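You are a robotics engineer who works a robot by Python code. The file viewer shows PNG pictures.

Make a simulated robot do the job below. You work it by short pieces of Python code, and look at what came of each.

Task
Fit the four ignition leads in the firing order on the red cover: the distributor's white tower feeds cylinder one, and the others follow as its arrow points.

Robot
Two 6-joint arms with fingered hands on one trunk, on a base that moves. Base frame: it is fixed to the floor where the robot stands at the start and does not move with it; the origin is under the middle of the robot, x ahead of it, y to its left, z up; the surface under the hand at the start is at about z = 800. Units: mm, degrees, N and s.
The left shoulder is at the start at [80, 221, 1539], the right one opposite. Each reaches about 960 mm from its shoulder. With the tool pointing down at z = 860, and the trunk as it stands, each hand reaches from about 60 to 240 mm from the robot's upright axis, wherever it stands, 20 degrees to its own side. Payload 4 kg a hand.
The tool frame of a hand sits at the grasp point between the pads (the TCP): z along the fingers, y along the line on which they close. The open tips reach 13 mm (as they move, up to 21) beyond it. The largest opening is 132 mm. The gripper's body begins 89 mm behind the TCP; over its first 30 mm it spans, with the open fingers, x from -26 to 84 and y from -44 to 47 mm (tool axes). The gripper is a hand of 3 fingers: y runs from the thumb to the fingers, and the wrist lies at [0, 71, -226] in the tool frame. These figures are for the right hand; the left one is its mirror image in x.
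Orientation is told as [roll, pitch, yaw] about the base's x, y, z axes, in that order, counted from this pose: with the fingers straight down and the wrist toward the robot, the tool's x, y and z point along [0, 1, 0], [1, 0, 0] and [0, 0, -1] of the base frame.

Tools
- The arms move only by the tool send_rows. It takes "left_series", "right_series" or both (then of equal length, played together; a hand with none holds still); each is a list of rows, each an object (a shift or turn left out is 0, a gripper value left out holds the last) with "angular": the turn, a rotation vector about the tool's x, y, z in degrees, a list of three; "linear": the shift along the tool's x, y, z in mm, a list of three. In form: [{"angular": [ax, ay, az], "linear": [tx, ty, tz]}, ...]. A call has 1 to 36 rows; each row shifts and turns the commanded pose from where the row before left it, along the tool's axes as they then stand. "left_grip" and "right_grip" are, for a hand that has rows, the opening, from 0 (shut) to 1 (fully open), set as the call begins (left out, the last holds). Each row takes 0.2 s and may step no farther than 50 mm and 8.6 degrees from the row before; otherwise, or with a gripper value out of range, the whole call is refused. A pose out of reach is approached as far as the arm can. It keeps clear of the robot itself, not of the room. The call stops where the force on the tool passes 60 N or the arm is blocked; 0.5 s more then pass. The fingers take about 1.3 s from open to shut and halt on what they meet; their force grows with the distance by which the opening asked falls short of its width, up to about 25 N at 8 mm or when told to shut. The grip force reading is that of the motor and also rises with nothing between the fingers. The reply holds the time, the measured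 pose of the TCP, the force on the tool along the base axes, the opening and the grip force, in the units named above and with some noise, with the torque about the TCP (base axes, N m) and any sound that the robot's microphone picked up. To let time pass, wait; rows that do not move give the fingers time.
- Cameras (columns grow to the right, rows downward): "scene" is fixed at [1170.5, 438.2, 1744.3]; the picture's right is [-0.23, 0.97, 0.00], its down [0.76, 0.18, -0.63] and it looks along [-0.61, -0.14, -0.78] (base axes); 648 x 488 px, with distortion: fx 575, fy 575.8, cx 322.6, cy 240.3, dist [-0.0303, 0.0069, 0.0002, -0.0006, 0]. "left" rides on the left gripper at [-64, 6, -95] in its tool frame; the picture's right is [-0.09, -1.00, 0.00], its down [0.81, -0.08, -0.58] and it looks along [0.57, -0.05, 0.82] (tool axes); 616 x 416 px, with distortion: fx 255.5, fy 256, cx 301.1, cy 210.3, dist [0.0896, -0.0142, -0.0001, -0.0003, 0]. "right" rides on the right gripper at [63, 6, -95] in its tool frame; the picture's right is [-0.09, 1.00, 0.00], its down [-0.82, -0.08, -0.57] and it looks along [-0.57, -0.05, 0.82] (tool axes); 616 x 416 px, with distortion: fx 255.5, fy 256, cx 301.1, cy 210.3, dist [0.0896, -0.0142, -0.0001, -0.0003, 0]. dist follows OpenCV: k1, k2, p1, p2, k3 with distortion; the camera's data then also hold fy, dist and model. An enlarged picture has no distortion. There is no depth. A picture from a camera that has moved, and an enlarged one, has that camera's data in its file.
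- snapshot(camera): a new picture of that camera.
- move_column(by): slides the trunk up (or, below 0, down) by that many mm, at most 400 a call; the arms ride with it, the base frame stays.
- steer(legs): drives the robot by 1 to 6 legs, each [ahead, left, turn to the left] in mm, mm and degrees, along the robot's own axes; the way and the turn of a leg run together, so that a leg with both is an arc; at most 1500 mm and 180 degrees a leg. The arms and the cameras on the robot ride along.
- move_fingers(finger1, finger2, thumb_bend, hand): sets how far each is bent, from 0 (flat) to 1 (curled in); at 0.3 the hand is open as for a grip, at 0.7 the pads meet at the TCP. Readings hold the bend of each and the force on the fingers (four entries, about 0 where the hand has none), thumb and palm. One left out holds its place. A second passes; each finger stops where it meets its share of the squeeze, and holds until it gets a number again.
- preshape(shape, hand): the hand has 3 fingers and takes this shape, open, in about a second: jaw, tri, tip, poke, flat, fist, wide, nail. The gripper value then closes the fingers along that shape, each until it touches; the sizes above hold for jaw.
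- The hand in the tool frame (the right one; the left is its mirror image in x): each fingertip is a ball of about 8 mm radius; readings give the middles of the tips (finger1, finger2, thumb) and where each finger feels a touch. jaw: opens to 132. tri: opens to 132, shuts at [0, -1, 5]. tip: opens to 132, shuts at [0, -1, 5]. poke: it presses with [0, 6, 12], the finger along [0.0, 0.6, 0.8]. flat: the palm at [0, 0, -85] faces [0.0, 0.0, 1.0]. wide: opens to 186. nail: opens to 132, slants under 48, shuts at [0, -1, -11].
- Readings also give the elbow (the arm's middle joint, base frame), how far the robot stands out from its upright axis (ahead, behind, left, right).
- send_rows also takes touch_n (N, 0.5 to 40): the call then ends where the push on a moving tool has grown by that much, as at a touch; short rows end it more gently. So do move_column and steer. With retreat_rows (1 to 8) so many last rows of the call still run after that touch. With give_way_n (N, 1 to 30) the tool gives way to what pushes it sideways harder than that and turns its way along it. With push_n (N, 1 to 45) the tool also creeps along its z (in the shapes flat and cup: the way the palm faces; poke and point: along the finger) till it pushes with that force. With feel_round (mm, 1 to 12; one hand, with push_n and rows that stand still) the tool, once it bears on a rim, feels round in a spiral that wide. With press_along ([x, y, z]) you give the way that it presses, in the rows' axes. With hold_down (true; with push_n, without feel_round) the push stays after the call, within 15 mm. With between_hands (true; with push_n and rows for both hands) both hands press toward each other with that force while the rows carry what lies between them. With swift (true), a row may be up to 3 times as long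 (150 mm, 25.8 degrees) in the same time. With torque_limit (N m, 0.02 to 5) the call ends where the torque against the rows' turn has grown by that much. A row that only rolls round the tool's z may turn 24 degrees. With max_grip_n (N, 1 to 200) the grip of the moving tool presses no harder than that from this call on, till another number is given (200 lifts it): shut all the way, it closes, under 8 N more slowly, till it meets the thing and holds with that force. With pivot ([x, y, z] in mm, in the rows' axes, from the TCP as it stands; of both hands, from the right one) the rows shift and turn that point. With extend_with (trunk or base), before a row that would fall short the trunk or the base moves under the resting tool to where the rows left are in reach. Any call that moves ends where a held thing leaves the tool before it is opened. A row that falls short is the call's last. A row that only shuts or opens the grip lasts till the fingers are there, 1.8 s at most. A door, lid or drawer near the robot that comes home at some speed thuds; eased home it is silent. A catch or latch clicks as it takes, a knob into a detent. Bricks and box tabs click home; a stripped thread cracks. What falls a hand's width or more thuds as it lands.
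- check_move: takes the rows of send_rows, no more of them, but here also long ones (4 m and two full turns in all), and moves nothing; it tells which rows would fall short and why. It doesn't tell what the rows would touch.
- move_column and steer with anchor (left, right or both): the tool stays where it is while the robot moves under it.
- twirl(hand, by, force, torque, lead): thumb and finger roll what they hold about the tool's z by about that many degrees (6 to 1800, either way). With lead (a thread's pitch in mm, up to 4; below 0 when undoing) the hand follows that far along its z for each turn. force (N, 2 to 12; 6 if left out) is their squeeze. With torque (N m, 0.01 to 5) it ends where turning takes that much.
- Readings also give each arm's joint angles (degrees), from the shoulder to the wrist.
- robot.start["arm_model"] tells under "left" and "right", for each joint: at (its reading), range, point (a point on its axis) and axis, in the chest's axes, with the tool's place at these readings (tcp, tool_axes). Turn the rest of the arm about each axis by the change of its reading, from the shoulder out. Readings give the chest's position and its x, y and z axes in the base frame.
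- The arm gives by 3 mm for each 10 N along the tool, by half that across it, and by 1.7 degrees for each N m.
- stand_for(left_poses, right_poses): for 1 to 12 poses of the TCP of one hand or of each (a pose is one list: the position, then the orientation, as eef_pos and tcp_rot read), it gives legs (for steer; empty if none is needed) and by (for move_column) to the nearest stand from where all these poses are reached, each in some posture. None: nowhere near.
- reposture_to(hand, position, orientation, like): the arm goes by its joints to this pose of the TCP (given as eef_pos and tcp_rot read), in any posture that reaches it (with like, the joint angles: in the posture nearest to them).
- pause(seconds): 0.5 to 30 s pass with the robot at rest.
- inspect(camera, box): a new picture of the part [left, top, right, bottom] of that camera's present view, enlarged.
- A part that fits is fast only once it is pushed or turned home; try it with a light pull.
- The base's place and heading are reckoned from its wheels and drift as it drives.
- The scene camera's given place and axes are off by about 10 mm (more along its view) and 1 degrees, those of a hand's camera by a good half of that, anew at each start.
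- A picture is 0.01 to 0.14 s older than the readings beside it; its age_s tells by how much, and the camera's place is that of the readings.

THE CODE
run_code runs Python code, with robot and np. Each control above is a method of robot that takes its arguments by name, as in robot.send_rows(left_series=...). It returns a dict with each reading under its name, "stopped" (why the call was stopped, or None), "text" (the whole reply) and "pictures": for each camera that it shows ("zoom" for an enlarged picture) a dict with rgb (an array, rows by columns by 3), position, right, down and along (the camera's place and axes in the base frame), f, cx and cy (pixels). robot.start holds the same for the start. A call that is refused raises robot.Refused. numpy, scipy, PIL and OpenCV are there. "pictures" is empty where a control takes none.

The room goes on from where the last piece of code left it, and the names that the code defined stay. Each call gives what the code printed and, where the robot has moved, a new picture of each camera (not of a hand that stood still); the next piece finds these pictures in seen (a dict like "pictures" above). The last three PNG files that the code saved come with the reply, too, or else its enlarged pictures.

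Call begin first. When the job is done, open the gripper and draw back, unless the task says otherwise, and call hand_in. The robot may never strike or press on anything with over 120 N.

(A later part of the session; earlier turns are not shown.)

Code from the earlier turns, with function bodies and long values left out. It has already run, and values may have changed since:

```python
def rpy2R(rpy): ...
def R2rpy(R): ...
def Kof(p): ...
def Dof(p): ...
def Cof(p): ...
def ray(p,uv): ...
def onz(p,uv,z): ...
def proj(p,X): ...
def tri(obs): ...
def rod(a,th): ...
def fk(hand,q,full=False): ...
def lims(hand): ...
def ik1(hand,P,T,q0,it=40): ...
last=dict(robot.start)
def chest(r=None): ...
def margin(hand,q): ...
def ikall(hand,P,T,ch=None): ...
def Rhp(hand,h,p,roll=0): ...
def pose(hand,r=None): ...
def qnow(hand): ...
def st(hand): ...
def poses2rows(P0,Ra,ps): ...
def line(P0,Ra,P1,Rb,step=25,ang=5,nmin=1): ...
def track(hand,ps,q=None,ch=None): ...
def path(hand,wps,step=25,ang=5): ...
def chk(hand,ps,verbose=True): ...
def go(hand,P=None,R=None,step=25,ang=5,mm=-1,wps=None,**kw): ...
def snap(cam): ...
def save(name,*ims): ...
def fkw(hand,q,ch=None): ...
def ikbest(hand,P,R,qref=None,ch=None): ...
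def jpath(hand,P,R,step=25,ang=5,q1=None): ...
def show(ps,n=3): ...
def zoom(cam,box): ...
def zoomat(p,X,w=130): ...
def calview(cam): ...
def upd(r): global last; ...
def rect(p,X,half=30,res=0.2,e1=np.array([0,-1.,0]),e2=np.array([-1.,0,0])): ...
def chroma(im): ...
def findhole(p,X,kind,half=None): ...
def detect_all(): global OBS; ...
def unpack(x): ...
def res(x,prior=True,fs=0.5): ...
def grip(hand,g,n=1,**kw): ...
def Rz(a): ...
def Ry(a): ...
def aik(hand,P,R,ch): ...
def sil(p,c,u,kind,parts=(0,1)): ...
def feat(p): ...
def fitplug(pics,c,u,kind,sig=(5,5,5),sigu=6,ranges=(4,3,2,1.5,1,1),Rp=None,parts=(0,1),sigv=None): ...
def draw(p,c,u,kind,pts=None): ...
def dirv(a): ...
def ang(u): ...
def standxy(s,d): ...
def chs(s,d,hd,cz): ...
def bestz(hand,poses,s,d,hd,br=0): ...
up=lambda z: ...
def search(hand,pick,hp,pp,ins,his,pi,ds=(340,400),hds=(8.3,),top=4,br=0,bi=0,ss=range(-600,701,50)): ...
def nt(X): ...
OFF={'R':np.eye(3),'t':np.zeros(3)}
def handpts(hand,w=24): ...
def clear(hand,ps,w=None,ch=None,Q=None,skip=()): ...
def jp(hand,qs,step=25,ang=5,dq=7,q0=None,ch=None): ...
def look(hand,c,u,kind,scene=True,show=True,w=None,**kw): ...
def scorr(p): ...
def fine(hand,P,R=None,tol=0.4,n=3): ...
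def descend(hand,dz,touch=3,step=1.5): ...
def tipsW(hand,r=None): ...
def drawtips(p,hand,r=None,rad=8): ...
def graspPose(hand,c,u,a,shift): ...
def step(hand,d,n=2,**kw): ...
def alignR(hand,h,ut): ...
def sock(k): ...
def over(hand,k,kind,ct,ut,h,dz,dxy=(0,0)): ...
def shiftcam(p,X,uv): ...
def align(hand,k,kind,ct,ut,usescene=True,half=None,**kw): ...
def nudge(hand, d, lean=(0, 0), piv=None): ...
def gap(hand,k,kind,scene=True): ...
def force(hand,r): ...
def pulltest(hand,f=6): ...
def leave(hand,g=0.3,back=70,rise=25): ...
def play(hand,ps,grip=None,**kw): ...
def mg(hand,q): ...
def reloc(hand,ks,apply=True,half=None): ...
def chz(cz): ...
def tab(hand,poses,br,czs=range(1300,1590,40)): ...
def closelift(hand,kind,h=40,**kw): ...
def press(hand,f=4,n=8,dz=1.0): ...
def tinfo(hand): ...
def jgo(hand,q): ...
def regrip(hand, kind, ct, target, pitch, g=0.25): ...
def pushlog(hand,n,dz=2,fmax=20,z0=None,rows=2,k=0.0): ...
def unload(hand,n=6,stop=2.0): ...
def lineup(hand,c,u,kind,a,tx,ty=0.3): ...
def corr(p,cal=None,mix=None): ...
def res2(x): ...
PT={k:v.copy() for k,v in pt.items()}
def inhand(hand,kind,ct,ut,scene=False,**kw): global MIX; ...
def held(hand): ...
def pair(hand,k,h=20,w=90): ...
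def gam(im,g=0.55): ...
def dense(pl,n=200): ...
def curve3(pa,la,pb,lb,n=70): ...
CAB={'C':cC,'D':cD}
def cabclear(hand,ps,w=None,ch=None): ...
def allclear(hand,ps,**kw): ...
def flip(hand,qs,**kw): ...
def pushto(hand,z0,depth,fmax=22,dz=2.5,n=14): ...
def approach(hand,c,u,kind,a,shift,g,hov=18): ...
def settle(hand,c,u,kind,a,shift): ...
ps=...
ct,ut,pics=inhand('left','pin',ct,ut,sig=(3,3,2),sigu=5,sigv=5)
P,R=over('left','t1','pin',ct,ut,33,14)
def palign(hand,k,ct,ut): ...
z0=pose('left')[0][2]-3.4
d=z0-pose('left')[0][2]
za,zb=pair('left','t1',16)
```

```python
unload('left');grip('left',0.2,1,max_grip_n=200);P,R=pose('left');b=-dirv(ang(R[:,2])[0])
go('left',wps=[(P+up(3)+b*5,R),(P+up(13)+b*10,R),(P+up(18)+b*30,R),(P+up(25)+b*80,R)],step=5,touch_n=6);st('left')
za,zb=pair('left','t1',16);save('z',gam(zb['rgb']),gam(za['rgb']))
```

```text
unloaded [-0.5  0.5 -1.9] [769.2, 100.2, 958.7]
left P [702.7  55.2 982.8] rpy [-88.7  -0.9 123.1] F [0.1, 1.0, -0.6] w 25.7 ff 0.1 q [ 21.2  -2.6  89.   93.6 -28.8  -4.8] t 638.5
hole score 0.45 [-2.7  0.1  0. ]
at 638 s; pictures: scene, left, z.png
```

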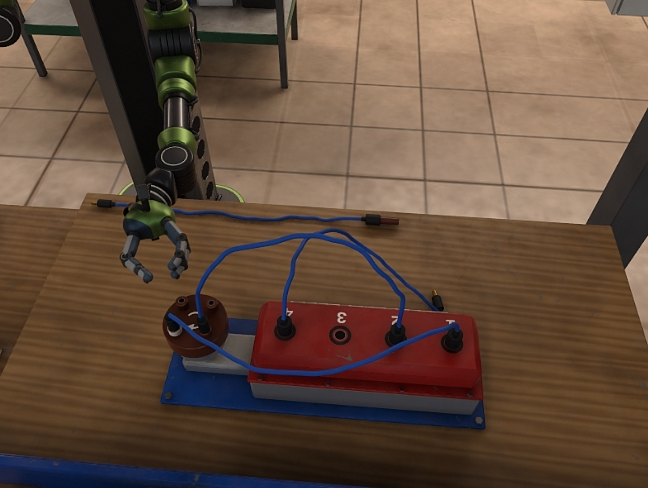

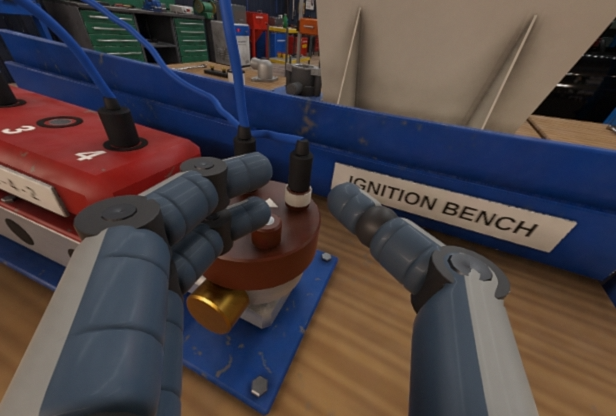

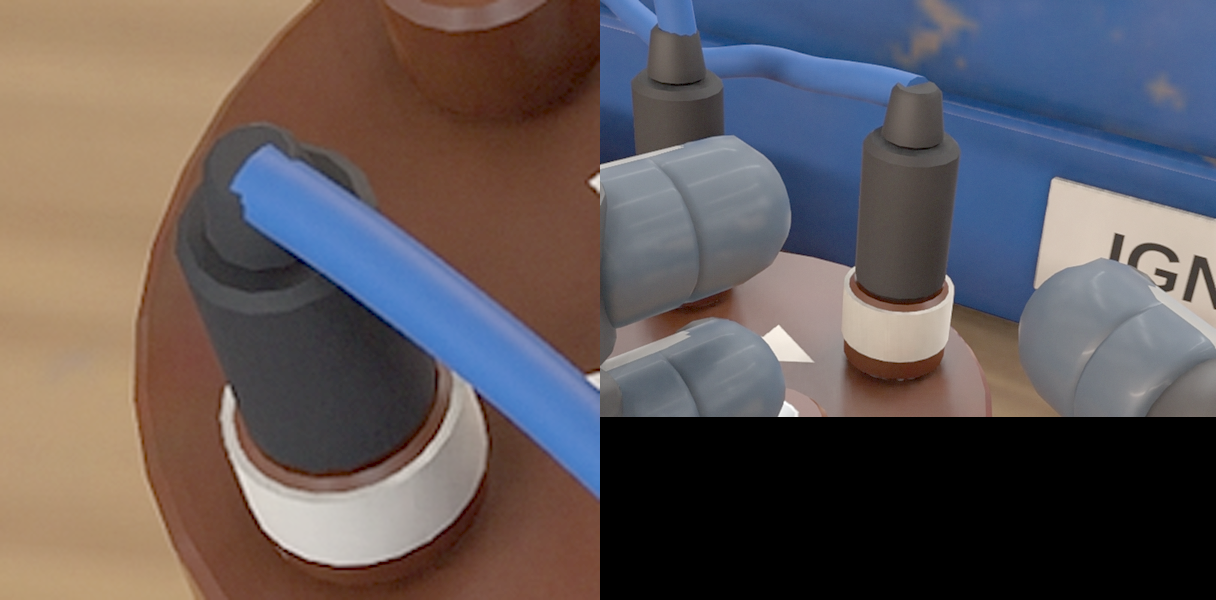

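```python
ps=path('left',[([640,10,1040],Rhp('left',28,15)),([620,-20,1090],Rhp('left',15,30))],step=15);chk('left',ps);allclear('left',ps);play('left',ps)
upd(robot.move_column(by=90))
upd(robot.steer(legs=[[-68,465,-0.5]]));print(last['robot x, y, heading'],chest()[0]);grip('left',1,1);st('left')
tab('left',[([542,518,815],21,92),([542,518,870],21,88),([360,359,816],-86,94),([360,359,860],-80,86)],0,czs=range(1420,1590,40))
tab('left',[(PT['t3']+up(15),0,2),(PT['t3']+up(15),8,2),(PT['c3']+up(20),0,6)],0,czs=range(1300,1500,40))
reloc('left',['c3','t2','t3'],apply=False)
```

```text
margin min 19 end 19 maxdq 10 qend [ 27.  -5. 128.  52. -77.  65.]
{'dist': (32, 0, 4)}
[-7.5, 93.5, 1.0] [  -4.3   92.9 1513. ]
left P [ 549.5  439.5 1180.4] rpy [-60.3   0.1 105. ] F [-0.3, 0.4, -0.8] w 131.5 ff 0.1 q [ 26.5  -6.1 129.4  52.1 -77.2  64.6] t 647.4
1420 [30, 25, 62, 39, -95, 82](19) [30, 21, 77, 41, -101, 86](14) [4, -3, 98, -5, -136, -2](-20) [10, -2, 105, 4, -143, 0](-28)
1460 [30, 27, 52, 39, -89, 77](26) [30, 21, 70, 40, -96, 82](19) [4, -2, 91, -5, -129, -1](-14) [10, -2, 99, 4, -137, -1](-21)
1500 [30, 31, 38, 40, -81, 70](17) [30, 23, 61, 40, -90, 77](25) [4, -1, 83, -4, -122, 0](-7) [10, -2, 92, 3, -130, -1](-14)
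1540 - [30, 25, 50, 40, -84, 72](30) [4, 1, 74, -4, -115, 0](0) [10, -1, 84, 3, -123, -2](-7)
1580 - [30, 31, 34, 42, -75, 64](13) [4, 4, 63, -4, -107, 1](7) [10, 1, 75, 3, -116, -2](0)
1300 [-15, 9, 92, 66, -29, 27](23) [-19, 9, 92, 49, -18, 44](13) [14, 11, 92, 76, -57, 22](34)
1340 [-15, 9, 86, 78, -27, 14](21) [-19, 9, 85, 68, -15, 24](9) [14, 10, 86, 80, -56, 15](34)
1380 [-15, 9, 78, 92, -26, -2](20) [-19, 9, 78, 95, -14, -4](8) [14, 11, 79, 85, -55, 7](34)
1420 [-15, 11, 69, 107, -27, -18](22) [-19, 11, 69, 121, -16, -32](11) [14, 12, 71, 90, -55, -2](35)
1460 [-15, 13, 59, 120, -30, -33](25) [-19, 14, 58, 140, -21, -51](16) [14, 14, 61, 95, -55, -12](38)
c3 [2.7 1.1 0. ] 0.93
t2 [ 4.3 -0.9  0. ] 0.96
t3 [ 3.7 -0.3  0. ] 0.96
at 647 s; pictures: scene, right, left, reloc.png
```

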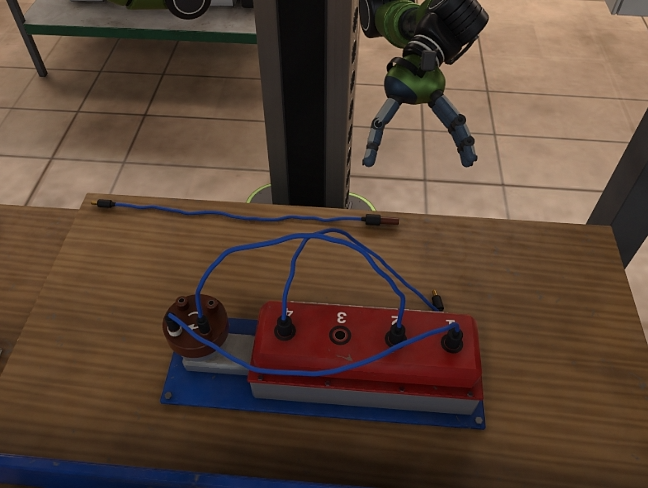

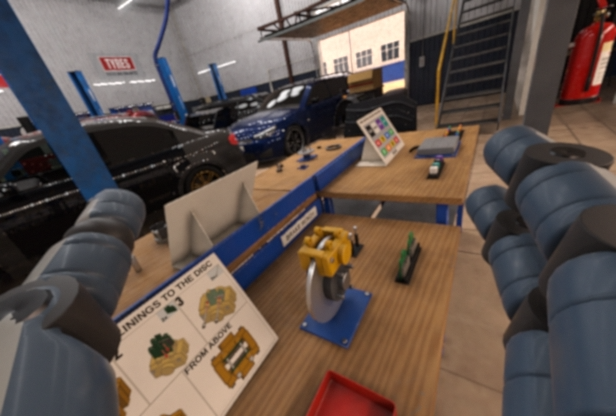

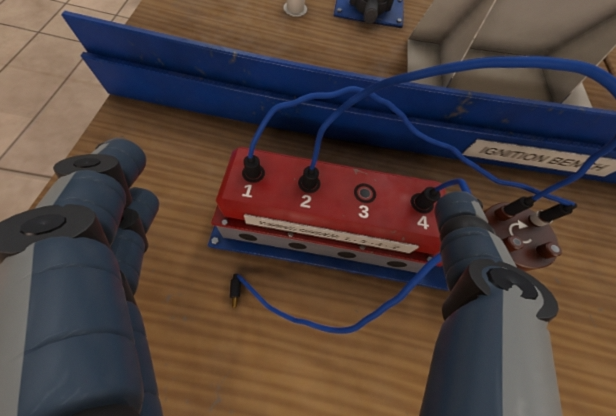

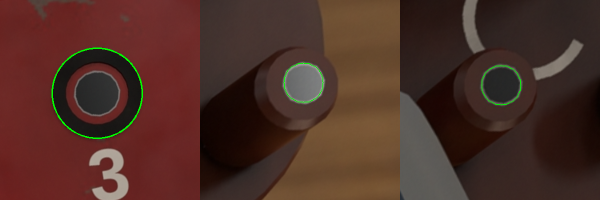

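```python
OFF['R']=np.eye(3);reloc('left',['c3','t2','t3'])
toO=lambda X:(np.array(X,float)-OFF['t'])@OFF['R']
upd(robot.move_column(by=-50))
cm=toO([542,518,809]);print(cm)
ps=path('left',[([510,560,1040],Rhp('left',18,55)),([520,535,920],Rhp('left',20,78)),([cm[0]-8,cm[1],865],Rhp('left',21,86))]);chk('left',ps);allclear('left',ps,w=40)
play('left',ps,grip=0.3);upd(robot.pause(seconds=0.5));st('left')
c,u,pics=look('left',cm,dirv(-159),'pin',scene=False,sig=(7,7,1.5),sigu=10,ranges=(8,6,4,3,2,1,1),sigv=1.5,w=170);print(c,ang(u))
```

```text
c3 [1.1 4.3 0. ] 0.93
t2 [3.7 2.3 0. ] 0.96
t3 [3.1 2.9 0. ] 0.96
rot -0.54
shift at sockets [-4.4 -4.2  0. ]
[543.4 520.5 809. ]
margin min 15 end 21 maxdq 6 qend [ 31.  19.  71.  40. -94.  80.]
{'table': (57, 14, 4), 'cover': (41, 14, 13), 'D': (29, 14, 8)}
left P [533.8 521.2 863.4] rpy [ -4.   -0.2 111.2] F [0.4, -0.8, -0.6] w 41.2 ff 0.1 q [ 31.2  18.4  73.1  39.9 -94.8  80.1] t 652.8
[542.7 523.9 808.5] (np.float64(-158.81536815301135), np.float64(-0.36760368551995165))
at 653 s; pictures: scene, right, left, reloc.png, look.png
```

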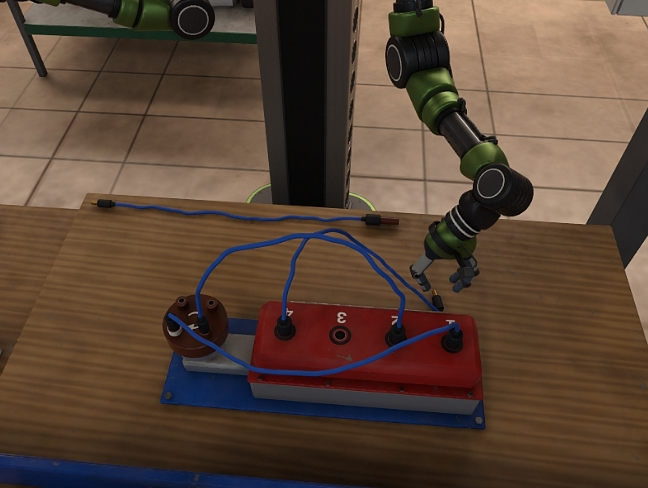

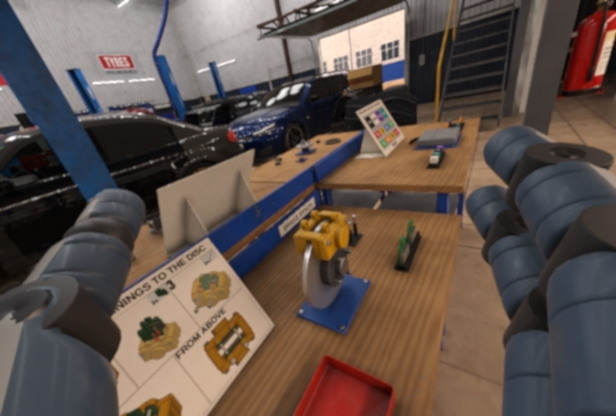

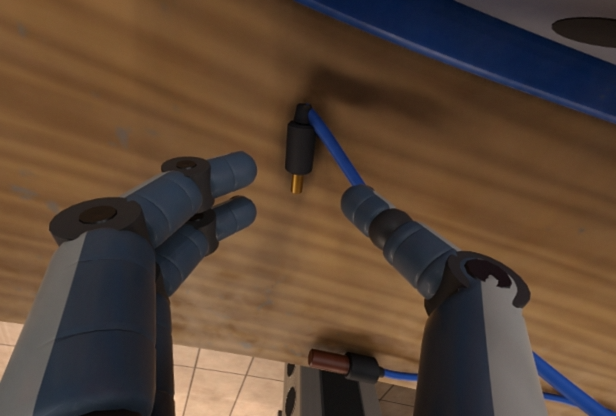

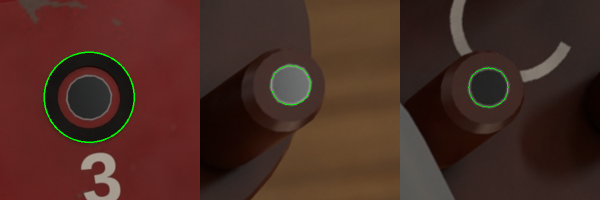

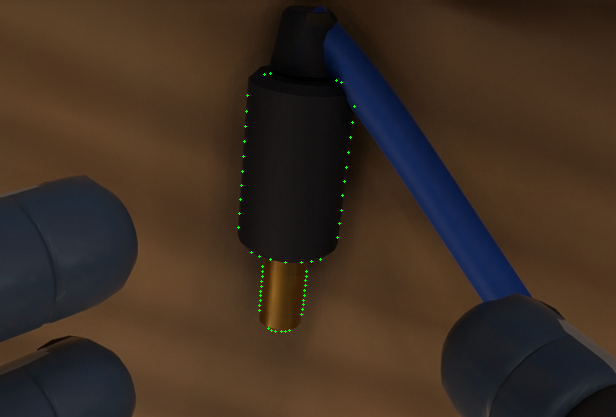

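```python
uh=dirv(ang(u)[0]);lat=np.cross(uh,[0,0,1.]);print(lat)   # toward the fingers' side
tail=c-23*uh;h0=ang(u)[0]+180
def sweep_pose(a):
    M=Rz(-a);T=tail+M@(uh*45+lat*17.5);T[2]=817;return T,Rhp('left',h0-a*0.6,90)
T,R=sweep_pose(0);grip('left',0.38,1);go('left',T+up(25),R,step=10);descend('left',25,touch=3,step=2.5);st('left')
a=corr(snap('left'))
ps=[sweep_pose(x) for x in np.arange(4,61,4)];chk('left',ps);allclear('left',ps);play('left',ps,touch_n=5);st('left')
b=corr(snap('left'));save('z',a,b)
```

```text
[-0.4  0.9  0. ]
left P [519.6 533.6 816.7] rpy [  0.1  -0.1 111.1] F [-0.5, -1.0, 0.4] w 51.3 ff 0.0 q [ 33.   21.4  60.7  38.8 -91.8  75.2] t 657.1
unreachable
{'table': (10, 14, 0), 'cover': (11, 14, 13), 'D': (11, 0, 8)}
left P [540.1 572.9 817.6] rpy [ 0.   0.2 75.1] F [-0.6, 0.4, 0.7] w 51.3 ff 0.1 q [ 33.1  43.5  22.7  25.5 -97.7  37.5] t 661.4
at 662 s; pictures: scene, left, z.png
```

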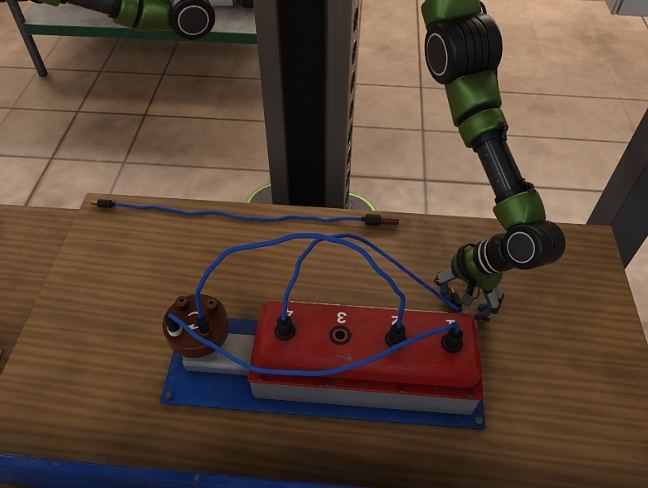

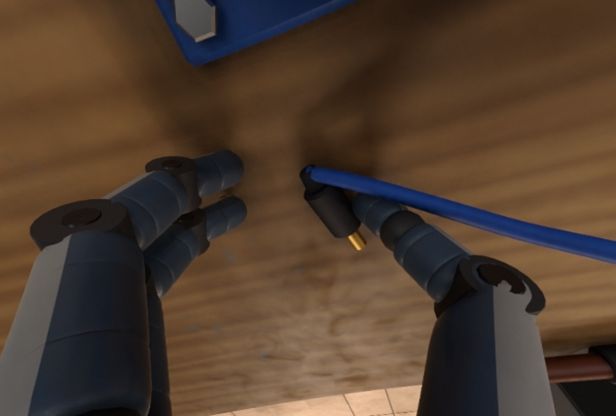

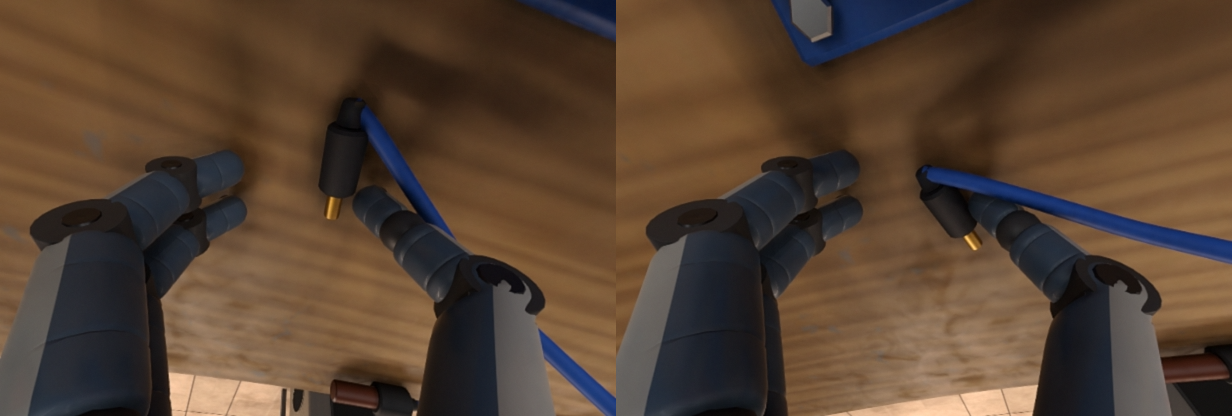

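```python
P,R=pose('left');p=corr(snap('left'));a=onz(p,(312,178),811);b=onz(p,(360,246),809);u=(b-a)/np.linalg.norm(b-a);c=b-u*29;print(c,ang(u))
c,u,pics=look('left',c,u,'pin',scene=False,sig=(5,5,1.5),sigu=8,ranges=(4,3,2,1,1),sigv=2,w=260);print(c,ang(u),R.T@(c-P),R.T@u*57.3)
```

```text
[525.9 556.2 810.1] (np.float64(-156.7492238556692), np.float64(-2.1866960772047834))
[528.  557.  809.7] (np.float64(-155.65575445701086), np.float64(-0.6296024534018733)) [  7.6 -18.4   8. ] [ 44.4 -36.2   0.8]
at 662 s; pictures: look.png
```

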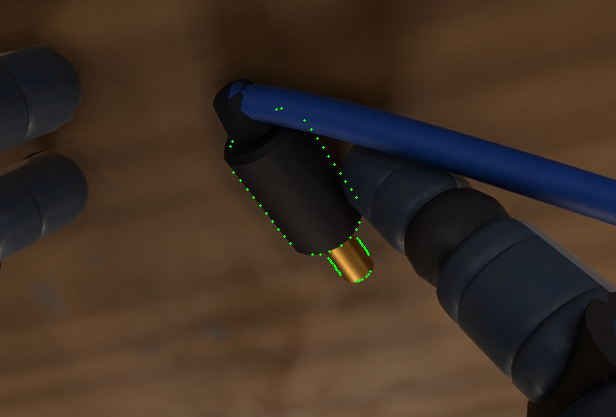

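```python
P,R=pose('left');Tb=P+R@np.array([0,-34.2,0]);Tb=Tb-dirv(-15+90)*1.5+dirv(24)*2;ims=[]
for h,w in((-5,44),(5,36),(12,29)):
    R2=Rhp('left',h,90);T=Tb+R2@np.array([0,w/2+8.6,0]);T[2]=817
    go('left',T,R2,step=3,ang=3,grip=w/132.);ims.append(snap('left')['rgb'][100:330,160:460])
grip('left',0.05,1,max_grip_n=4);grip('left',0.05,4);tinfo('left');st('left');ims.append(snap('left')['rgb'][100:330,160:460])
save('z',*ims)
```

```text
w 15.9 tips [[-12.1, 18.6, 6.0], [11.8, 15.0, 5.2], [0.0, -15.2, 3.2]] touch [[-12.9, 12.1, 6.2], [10.5, 7.8, 5.3], [1.1, -6.1, 4.7]] ff [1.9 1.2 2.7] F [0.5, 0.6, 0.4]
left P [528.8 563.5 817.4] rpy [ -0.1  -0.2 101.8] F [0.5, 0.6, 0.4] w 15.9 ff 4.4 q [ 34.7  29.   48.8  36.2 -95.   64. ] t 668.4
at 668 s; pictures: scene, left, z.png
```

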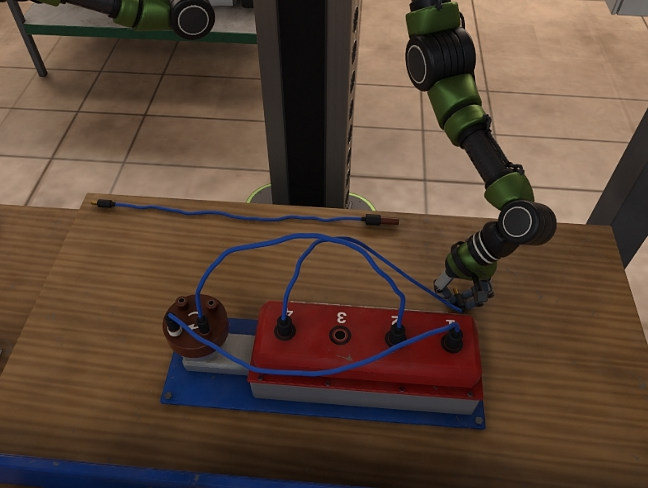

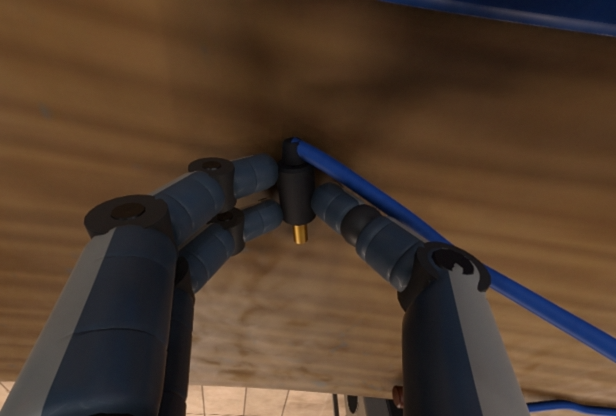

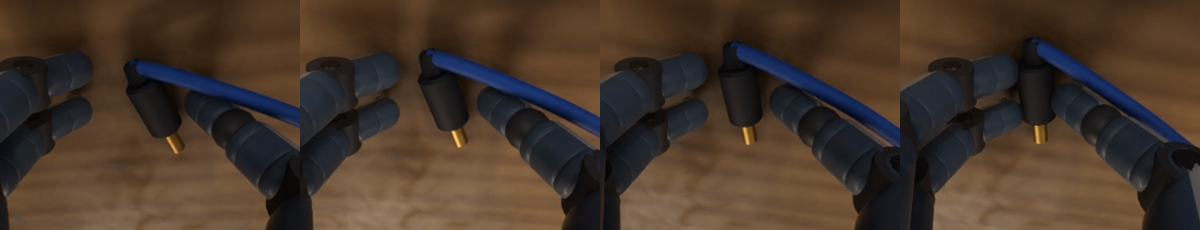

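```python
grip('left',0.175,2);P,R=pose('left')
ct,ut,pics=inhand('left','pin',np.array([-1,1.5,7.]),np.array([1,-0.15,0]),sig=(4,4,2),sigu=6,sigv=1.5)
c,u=P+R@ct,R@ut;print(ang(u))
hh=ang(u)[0]+180-3;R2=Rhp('left',hh,91);T=c-R2@np.array([0.3,0,ct[2]]);T[2]=P[2];go('left',T,R2,step=2,ang=2)
press('left',4.5)
ct,ut,pics=inhand('left','pin',np.array([0,0,5.]),np.array([1,-0.05,0]),sig=(3,3,2),sigu=5,sigv=1.5)
grip('left',0.0,1,max_grip_n=8);grip('left',0.0,3);tinfo('left')
step('left',[0,0,4],1);step('left',[0,0,5],3);tinfo('left');held('left')
upd(robot.pause(seconds=2))
ct,ut,pics=inhand('left','pin',ct,ut,sig=(3,3,2),sigu=5,sigv=3)
```

```text
inhand [-1.3  1.2  7.9] tilt z,y [ 0.3 -7.8]
(np.float64(-160.3605573790872), np.float64(-0.4193099773331756))
press [-1.5  0.9  6.4] [529.3, 565.5, 813.8] [2.3, 2.5, 0.0, 0.0, 2.7, 0.0]
inhand [-1.8  0.1  2. ] tilt z,y [-0.3 -5.6]
 w 18.1 tips [[-11.8, 14.7, 4.4], [12.5, 12.0, 4.4], [0.2, -14.3, 2.6]] touch [[-14.8, 12.4, 9.3], [9.9, 8.6, -0.9], [-1.4, -6.5, 0.8]] ff [8.5 1.  4.4] F [-1.9, 0.7, 5.6]
 w 17.5 tips [[-11.2, 15.4, 5.1], [12.5, 12.0, 4.4], [0.2, -14.3, 2.6]] touch [[-10.6, 8.7, 4.5], [9.0, 8.6, -1.6], [-1.5, -7.0, 0.8]] ff [3.2 0.9 4.1] F [-0.4, 0.1, -0.6]
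inhand [-4.8  1.3 -0.9] tilt z,y [-3.   0.9]
at 680 s; pictures: scene, left, look.png
```

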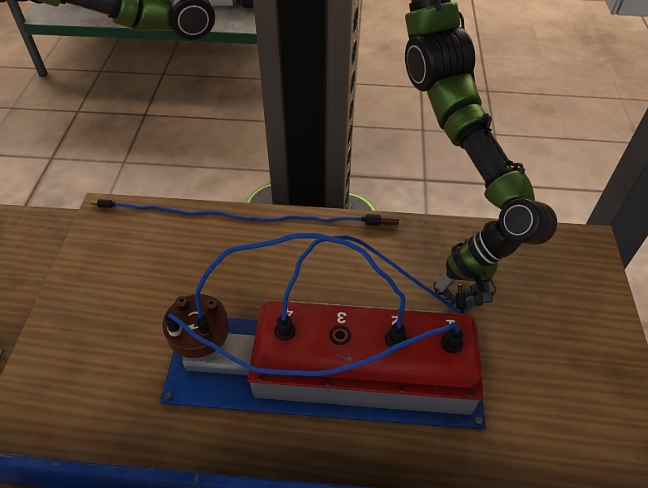

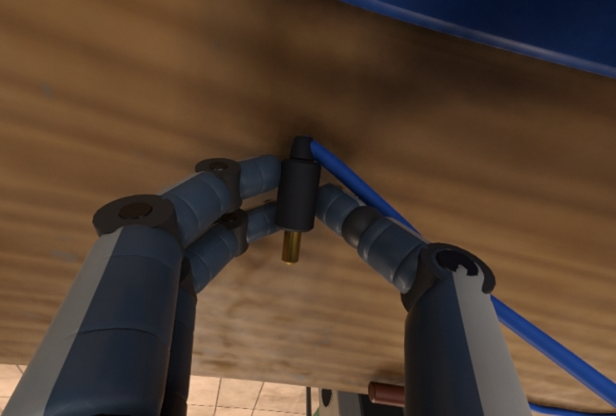

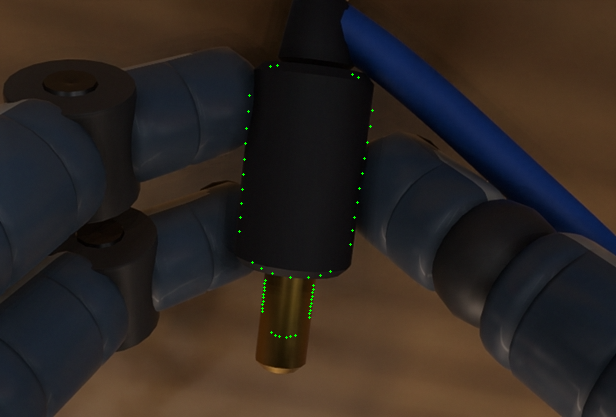

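```python
P,R=pose('left')
ps=path('left',[(P+up(10),R),([490,535,832],Rhp('left',-5,90)),([455,505,832],Rhp('left',-28,90))],step=6,ang=3);chk('left',ps);allclear('left',ps)
play('left',ps,touch_n=4);st('left');tinfo('left');held('left')
descend('left',20,touch=2,step=2);st('left')
a=corr(snap('left'))
grip('left',0.235,2);step('left',[0,0,12],2);upd(robot.pause(seconds=0.5));st('left')
save('z',a)
```

```text
margin min -5 end -5 maxdq 2 qend [  30.   18.   68.   23. -120.   37.]
{'table': (18, 0, 0), 'cover': (24, 0, 13), 'D': (25, 0, 8)}
Traceback (most recent call last):
  File "code111", line 4, in <module>
    play('left',ps,touch_n=4);st('left');tinfo('left');held('left')
    ~~~~^^^^^^^^^^^^^^^^^^^^^
  File "code48", line 6, in play
    if 'fall short' in c: raise Exception(c.split('\n')[0])
                          ^^^^^^^^^^^^^^^^^^^^^^^^^^^^^^^^^
Exception: left hand would fall short: row 16, 17, 18, 19 (row 16: joint 5 at its end (1 is at the shoulder); short by 6.0 mm and 3.0 degrees; the last pose is in reach with the trunk moved by 50.0 mm; with extend_with the robot looks for a place from which the rows are in reach)
at 680 s; pictures: scene
```

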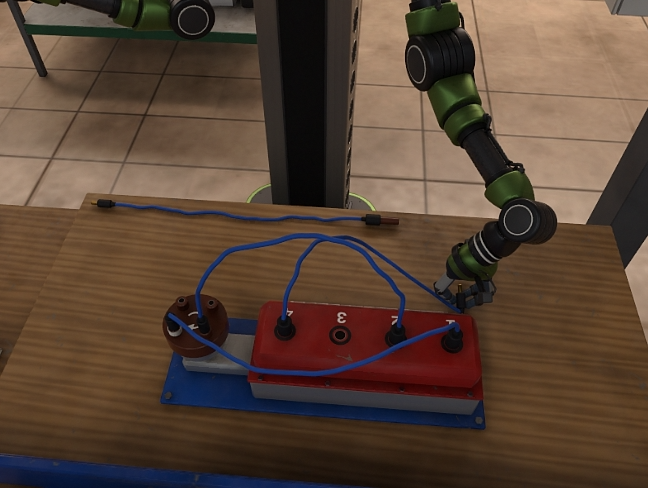

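```python
P,R=pose('left')
ps=path('left',[(P+up(12),R),([475,515,835],Rhp('left',0,90))],step=6,ang=3);chk('left',ps);play('left',ps,touch_n=4);held('left')
upd(robot.move_column(by=65,anchor='left'))
ps=path('left',[([450,490,832],Rhp('left',-25,90))],step=6,ang=3);chk('left',ps);play('left',ps,touch_n=4);st('left');tinfo('left');held('left')
descend('left',20,touch=2,step=2);st('left')
a=corr(snap('left'))
grip('left',0.235,2);step('left',[0,0,12],2);upd(robot.pause(seconds=0.5));st('left')
save('z',a)
```

```text
margin min 7 end 7 maxdq 2 qend [  33.   18.   69.   34. -108.   61.]
margin min 7 end 7 maxdq 2 qend [  29.   18.   57.   23. -108.   36.]
left P [451.4 491.2 831.4] rpy [ 0.1  0.2 64.9] F [-0.2, -0.2, -1.2] w 17.5 ff 7.8 q [  29.3   17.8   57.6   23.  -108.7   35.6] t 688.2
 w 17.5 tips [[-11.2, 15.4, 5.1], [12.5, 12.0, 4.4], [0.2, -14.3, 2.6]] touch [[-11.5, 8.9, 5.6], [9.1, 6.8, -1.3], [-0.8, -6.6, 1.3]] ff [3.  0.9 3.9] F [-0.2, -0.2, -1.2]
left P [450.3 489.9 813.9] rpy [ 0.1  0.2 64.9] F [-0.4, 1.5, 0.7] w 17.5 ff 8.0 q [  29.4   19.4   52.1   22.5 -105.    34. ] t 690.6
left P [450.8 489.9 826.2] rpy [ 0.1  0.3 64.9] F [-0.1, 0.8, 0.0] w 32.1 ff 0.1 q [  29.3   18.4   55.7   22.8 -107.4   35.1] t 694.0
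at 694 s; pictures: scene, right, left, z.png
```

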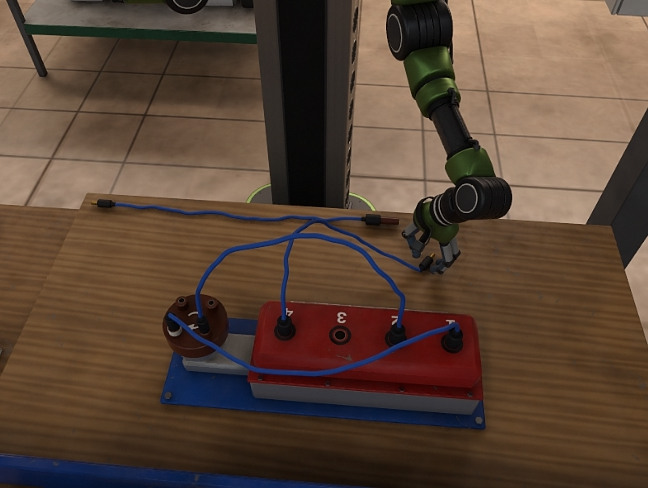

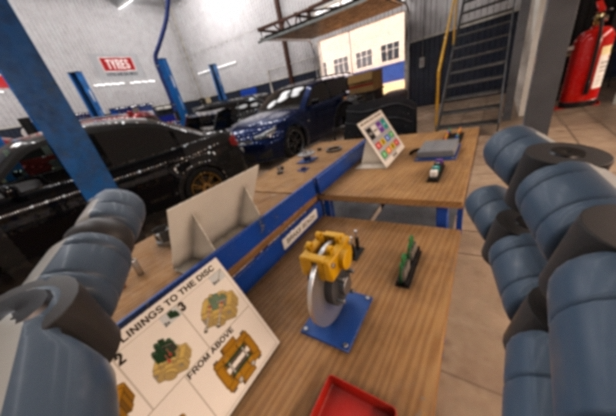

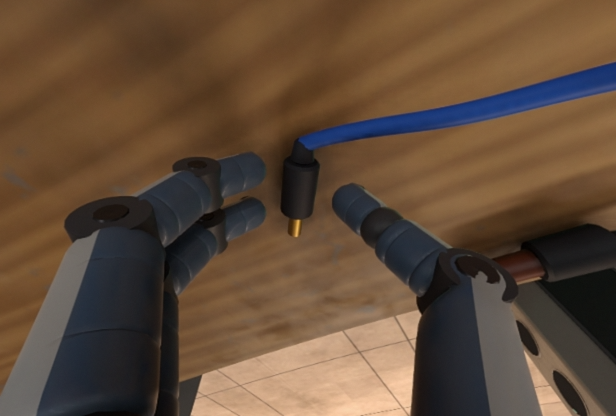

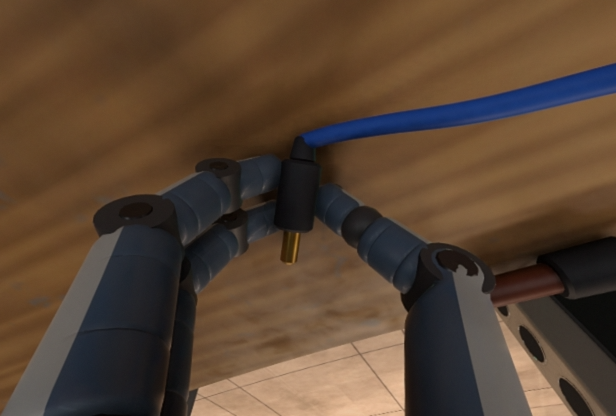

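```python
P,R=pose('left')
c,u,pics=look('left',[P[0],P[1],809],R@np.array([1,0,0.]),'pin',scene=False,sig=(6,6,1.5),sigu=8,ranges=(6,4,3,2,1,1),sigv=1.5);print(c,ang(u));save('far',draw(pics[0],c,u,'pin'))
ct,ut,pics=settle('left',c,u,'pin',1,0.0)
P,R=pose('left')
if abs(ct[0]-0.2)>0.7 or abs(ct[1])>1.2: step('left',R@np.array([ct[0]-0.2,ct[1],0]),2)
press('left',2.5,dz=0.8)
ct,ut,pics=inhand('left','pin',ct,ut,sig=(3,3,2),sigu=4,sigv=1.5)
grip('left',0.0,1,max_grip_n=8);grip('left',0.0,3);tinfo('left')
step('left',[0,0,4],1);step('left',[0,0,5],3);tinfo('left');held('left')
upd(robot.pause(seconds=2))
ct,ut,pics=inhand('left','pin',ct,ut,sig=(3,3,2),sigu=5,sigv=3)
```

```text
[449.6 490.8 809.2] (np.float64(154.7228428448874), np.float64(-0.06436186861395382))
STOPPED: stopped in row 9 (left hand): the force on the tool changed by as much as was asked; the commanded pose now lies on the row's line, as far along as the tool got
  >> stopped in row 9 (left hand): the force on the tool changed by as much as was asked; the commanded pose now lies on the row's line, as far along as the tool got
left P [451.3 491.7 813.8] rpy [ 0.7 -0.1 64.5] F [0.8, 0.5, 0.5] w 32.2 ff 0.1 q [  29.    19.4   52.2   21.7 -105.1   34.3] t 698.0
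[-0.1  0.   1.6] [0.8, 0.0, 0.0, 0.0, 0.0, 0.0]
inhand [-0.8 -0.8  4.2] tilt z,y [ 0.5 -0.4]
press [-0.8  0.4  5. ] [451.5, 488.7, 815.7] [3.3, 0.0, 0.0, 0.1, 2.2, 0.0]
inhand [0.  1.3 4.3] tilt z,y [ 0.4 -0.3]
 w 15.1 tips [[-11.8, 13.3, 4.9], [11.7, 14.5, 4.9], [-0.2, -14.6, 3.3]] touch [[-13.0, 10.9, 8.4], [11.4, 7.9, 4.9], [-1.0, -9.5, 5.2]] ff [6.1 3.5 8.6] F [0.4, 0.7, 2.5]
 w 14.7 tips [[-11.8, 13.3, 4.9], [11.7, 14.5, 4.9], [-0.2, -14.6, 3.3]] touch [[-11.3, 8.2, 5.0], [11.1, 7.6, 5.3], [0.2, -8.2, 4.6]] ff [3.4 3.2 6.6] F [0.2, -0.8, -0.7]
inhand [0.9 0.1 4. ] tilt z,y [-0.  -0.9]
at 706 s; pictures: scene, left, far.png, look.png
```

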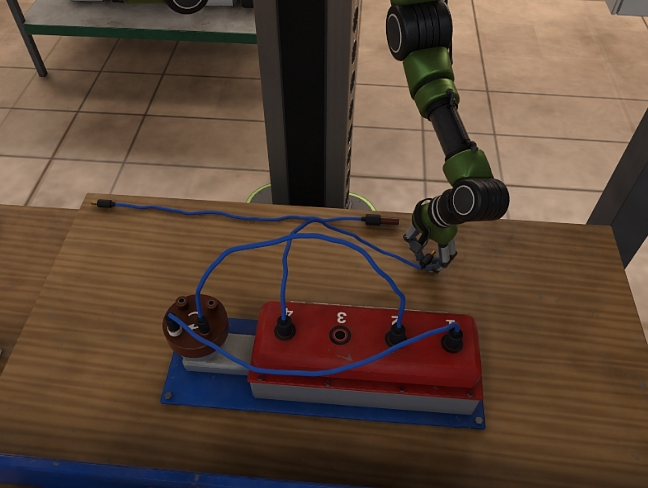

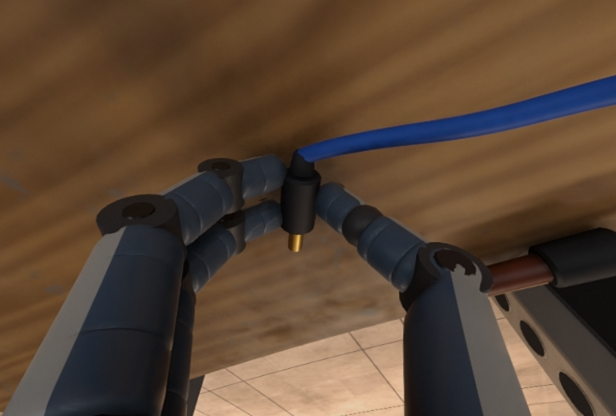

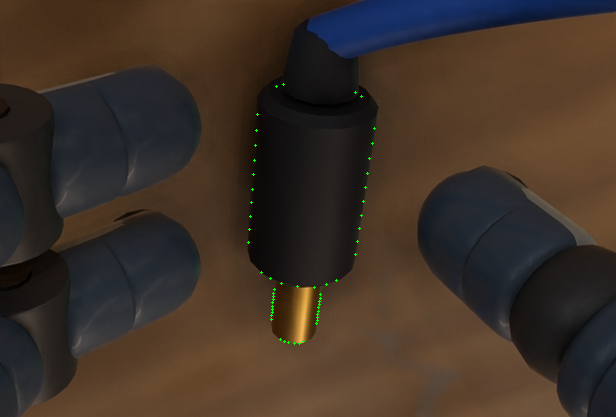

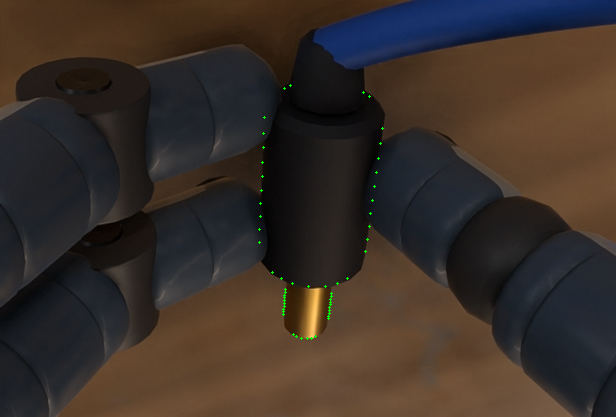

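```python
CAB.pop('D');P,R=pose('left')
ps=path('left',[(P+up(20),R),([470,505,950],Rhp('left',-3,68)),([520,480,1130],Rhp('left',8,40))],step=10,ang=3);chk('left',ps);allclear('left',ps)
play('left',ps,touch_n=4);tinfo('left');held('left')
upd(robot.move_column(by=50))
ps=path('left',[([575,330,1290],Rhp('left',0,25))],step=12,ang=3);chk('left',ps);allclear('left',ps)
play('left',ps,touch_n=4);st('left');tinfo('left');held('left')
ct,ut,pics=inhand('left','pin',ct,ut,sig=(3,3,2),sigu=5,sigv=4)
```

```text
margin min 4 end 22 maxdq 4 qend [ 37.  -3. 120.  58. -93.  59.]
{'table': (24, 0, 0)}
 w 15.6 tips [[-11.8, 13.3, 4.9], [11.7, 14.5, 4.9], [-0.2, -14.6, 3.3]] touch [[-11.7, 7.8, 4.6], [10.8, 7.9, 3.7], [0.4, -8.9, 3.4]] ff [3.4 3.2 6.5] F [-0.3, -0.1, -1.0]
margin min 16 end 16 maxdq 1 qend [ 15.  -2. 131.  55. -79.  64.]
{}
left P [ 573.6  329.1 1292. ] rpy [-64.8   0.3  89.9] F [0.5, 0.7, -1.5] w 15.6 ff 7.9 q [ 14.7  -2.6 132.1  55.2 -79.8  64.9] t 729.5
 w 15.6 tips [[-11.8, 13.3, 4.9], [11.7, 14.5, 4.9], [-0.2, -14.6, 3.3]] touch [[-11.5, 7.7, 5.2], [11.3, 8.2, 4.3], [-0.4, -8.8, 3.8]] ff [3.3 3.3 6.5] F [0.5, 0.7, -1.5]
inhand [1.5 0.1 4.4] tilt z,y [-0.1 -1.1]
at 729 s; pictures: scene, right, left, look.png
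```

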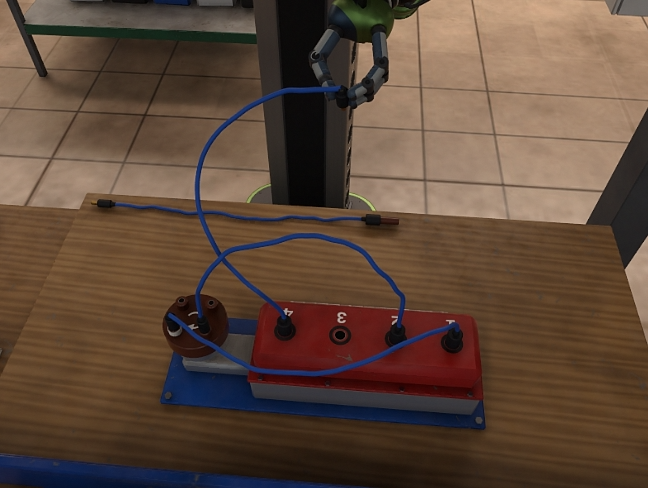

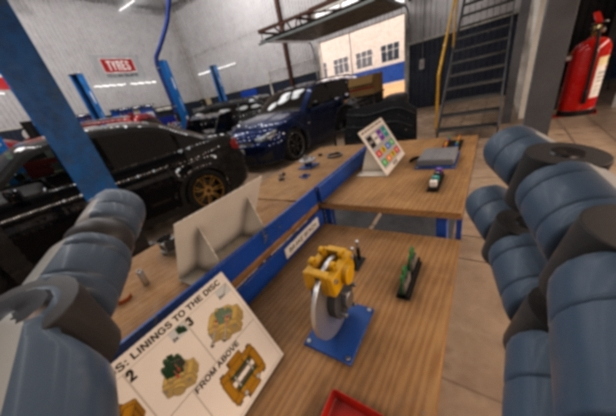

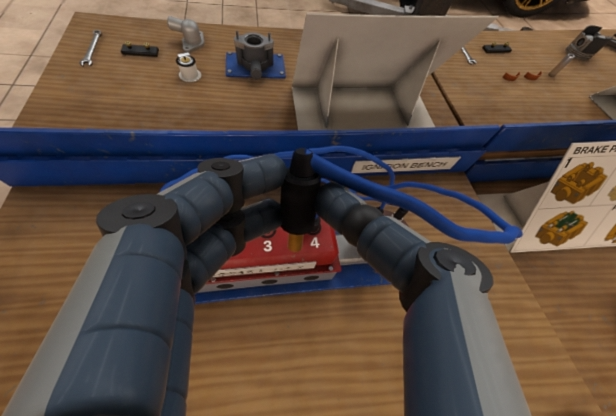

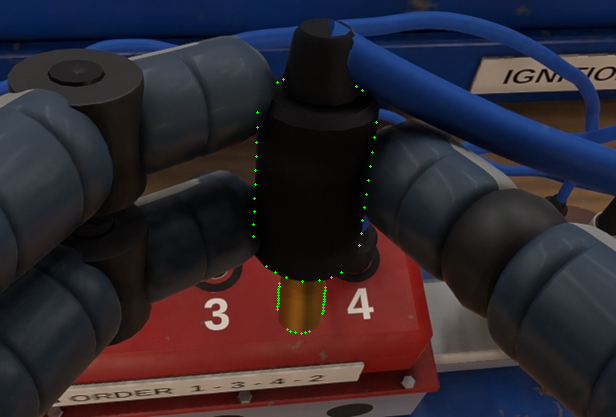

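```python
ps=path('left',[([600,150,1300],Rhp('left',0,15)),([660,110,1260],Rhp('left',0,0))],step=12,ang=3);chk('left',ps);allclear('left',ps)
play('left',ps,touch_n=4);st('left');tinfo('left');held('left')
```

```text
margin min 15 end 43 maxdq 8 qend [-21.   2. 104.  52. -25.  40.]
{}
left P [ 658.   108.8 1257.3] rpy [-90.2  -0.4  89.9] F [0.0, -0.1, 0.0] w 15.6 ff 8.5 q [-21.7   1.4 104.5  51.9 -24.7  40.4] t 740.6
 w 15.6 tips [[-11.8, 13.3, 4.9], [11.7, 14.5, 4.9], [0.6, -15.2, 3.9]] touch [[-12.3, 8.3, 5.0], [11.1, 8.2, 3.8], [0.5, -9.1, 3.6]] ff [3.3 3.1 6.6] F [0.0, -0.1, 0.0]
at 741 s; pictures: scene, left
```

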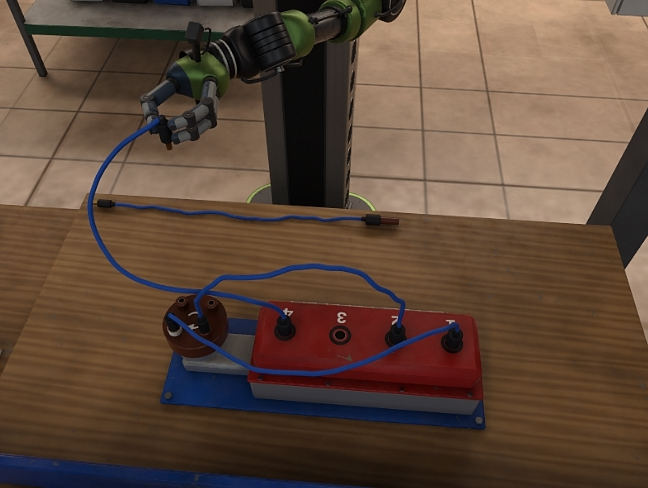

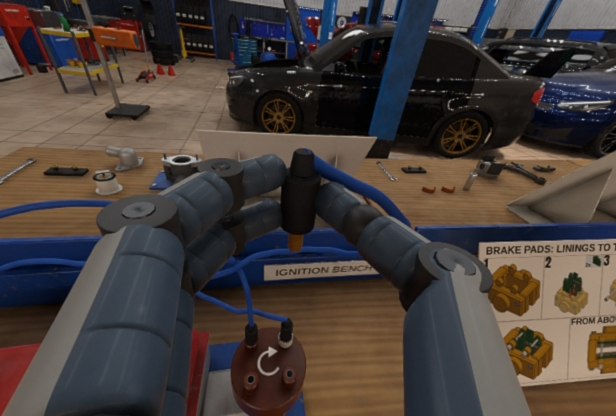

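```python
ps=path('left',[([610,105,1265],Rhp('left',-5,0))],step=12,ang=3);chk('left',ps);play('left',ps,touch_n=4)
upd(robot.steer(legs=[[18,-160,0]],touch_n=5));st('left');held('left')
upd(robot.move_column(by=-70));upd(robot.steer(legs=[[12,-80,0]],touch_n=5));upd(robot.move_column(by=-90));st('left');held('left');print(last['robot x, y, heading'],chest()[0])
P,R=pose('left')
ps=path('left',[([590,-150,1060],Rhp('left',-10,0))],step=10,ang=3);chk('left',ps);allclear('left',ps);play('left',ps,touch_n=3);st('left');tinfo('left')
```

```text
margin min 35 end 35 maxdq 2 qend [-21.  -5. 112.  57. -30.  37.]
left P [ 631.5  -53.6 1265.5] rpy [-90.1   0.1  84.9] F [-0.6, 0.1, -0.2] w 15.6 ff 7.7 q [-21.4  -5.  112.6  57.  -29.7  37. ] t 746.9
left P [ 644.6 -133.8 1106.6] rpy [-90.1   0.1  84.9] F [-0.1, -0.5, 0.7] w 15.6 ff 8.3 q [-21.4  -5.  112.7  56.9 -29.7  37.1] t 753.0
[24.0, -146.7, 1.0] [  28.8 -146.2 1415.7]
margin min 35 end 36 maxdq 3 qend [-23. -12. 111.  73. -29.  20.]
{}
left P [ 590.1 -149.9 1059.8] rpy [-89.8   0.1  80. ] F [0.9, 0.0, 0.2] w 15.6 ff 8.0 q [-24.2 -12.6 112.   71.9 -28.   20.4] t 756.5
 w 15.6 tips [[-11.8, 13.3, 4.9], [12.6, 14.1, 4.3], [0.6, -15.2, 3.9]] touch [[-11.7, 8.1, 5.0], [12.0, 7.6, 3.6], [0.2, -8.7, 3.8]] ff [2.9 3.4 6.8] F [0.9, 0.0, 0.2]
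at 756 s; pictures: scene, right, left
```

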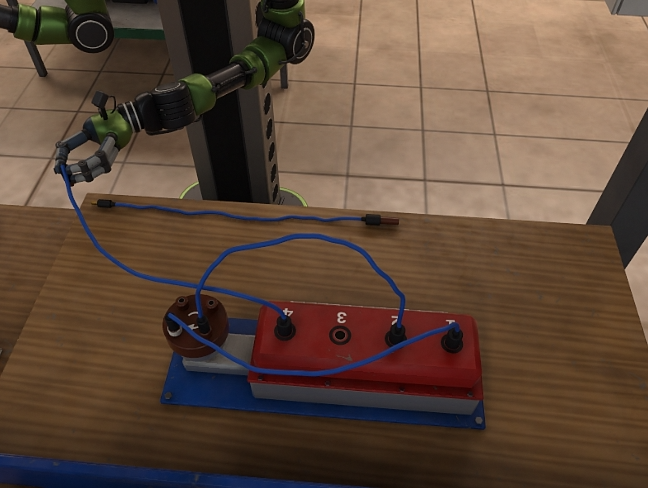

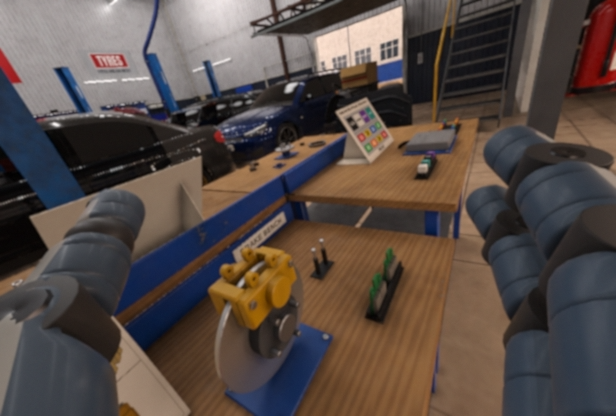

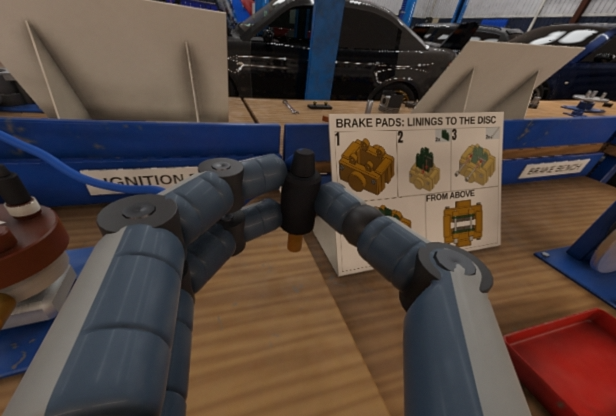

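```python
upd(robot.move_column(by=-60,anchor='left'))
ps=path('left',[([625,-185,980],Rhp('left',-14,0)),([640,-180,885],Rhp('left',-14,0))],step=8,ang=3);chk('left',ps);allclear('left',ps);play('left',ps,touch_n=3);st('left');tinfo('left');held('left')
a=snap('scene')['rgb'][120:400,20:420]
ps=path('left',[([630,-80,880],Rhp('left',-10,0))],step=8,ang=3);chk('left',ps);allclear('left',ps);play('left',ps,touch_n=3);st('left');held('left')
save('z',a,snap('scene')['rgb'][120:400,20:420])
```

```text
margin min 28 end 59 maxdq 2 qend [-22.  -1.  81. 105. -34. -18.]
{'table': (29, 24, 15)}
left P [ 641.4 -179.8  883.8] rpy [-90.    0.   76.3] F [0.1, -0.5, -0.1] w 15.5 ff 8.0 q [-22.7  -1.2  81.2 105.7 -33.2 -18.7] t 766.2
 w 15.5 tips [[-11.8, 13.3, 4.9], [12.6, 14.1, 4.3], [0.6, -15.2, 3.9]] touch [[-10.8, 8.0, 4.5], [12.2, 7.5, 4.5], [-0.8, -9.2, 3.5]] ff [1.8 3.4 6.8] F [0.1, -0.5, -0.1]
margin min 59 end 59 maxdq 1 qend [ -9.  -7.  86. 102. -43. -16.]
{'table': (24, 11, 15)}
left P [629.7 -78.5 880.6] rpy [-90.3   0.2  79.4] F [-0.2, -0.6, 0.2] w 15.5 ff 8.3 q [ -9.   -7.2  86.5 102.3 -43.6 -16.3] t 770.8
at 771 s; pictures: scene, right, left, z.png
```

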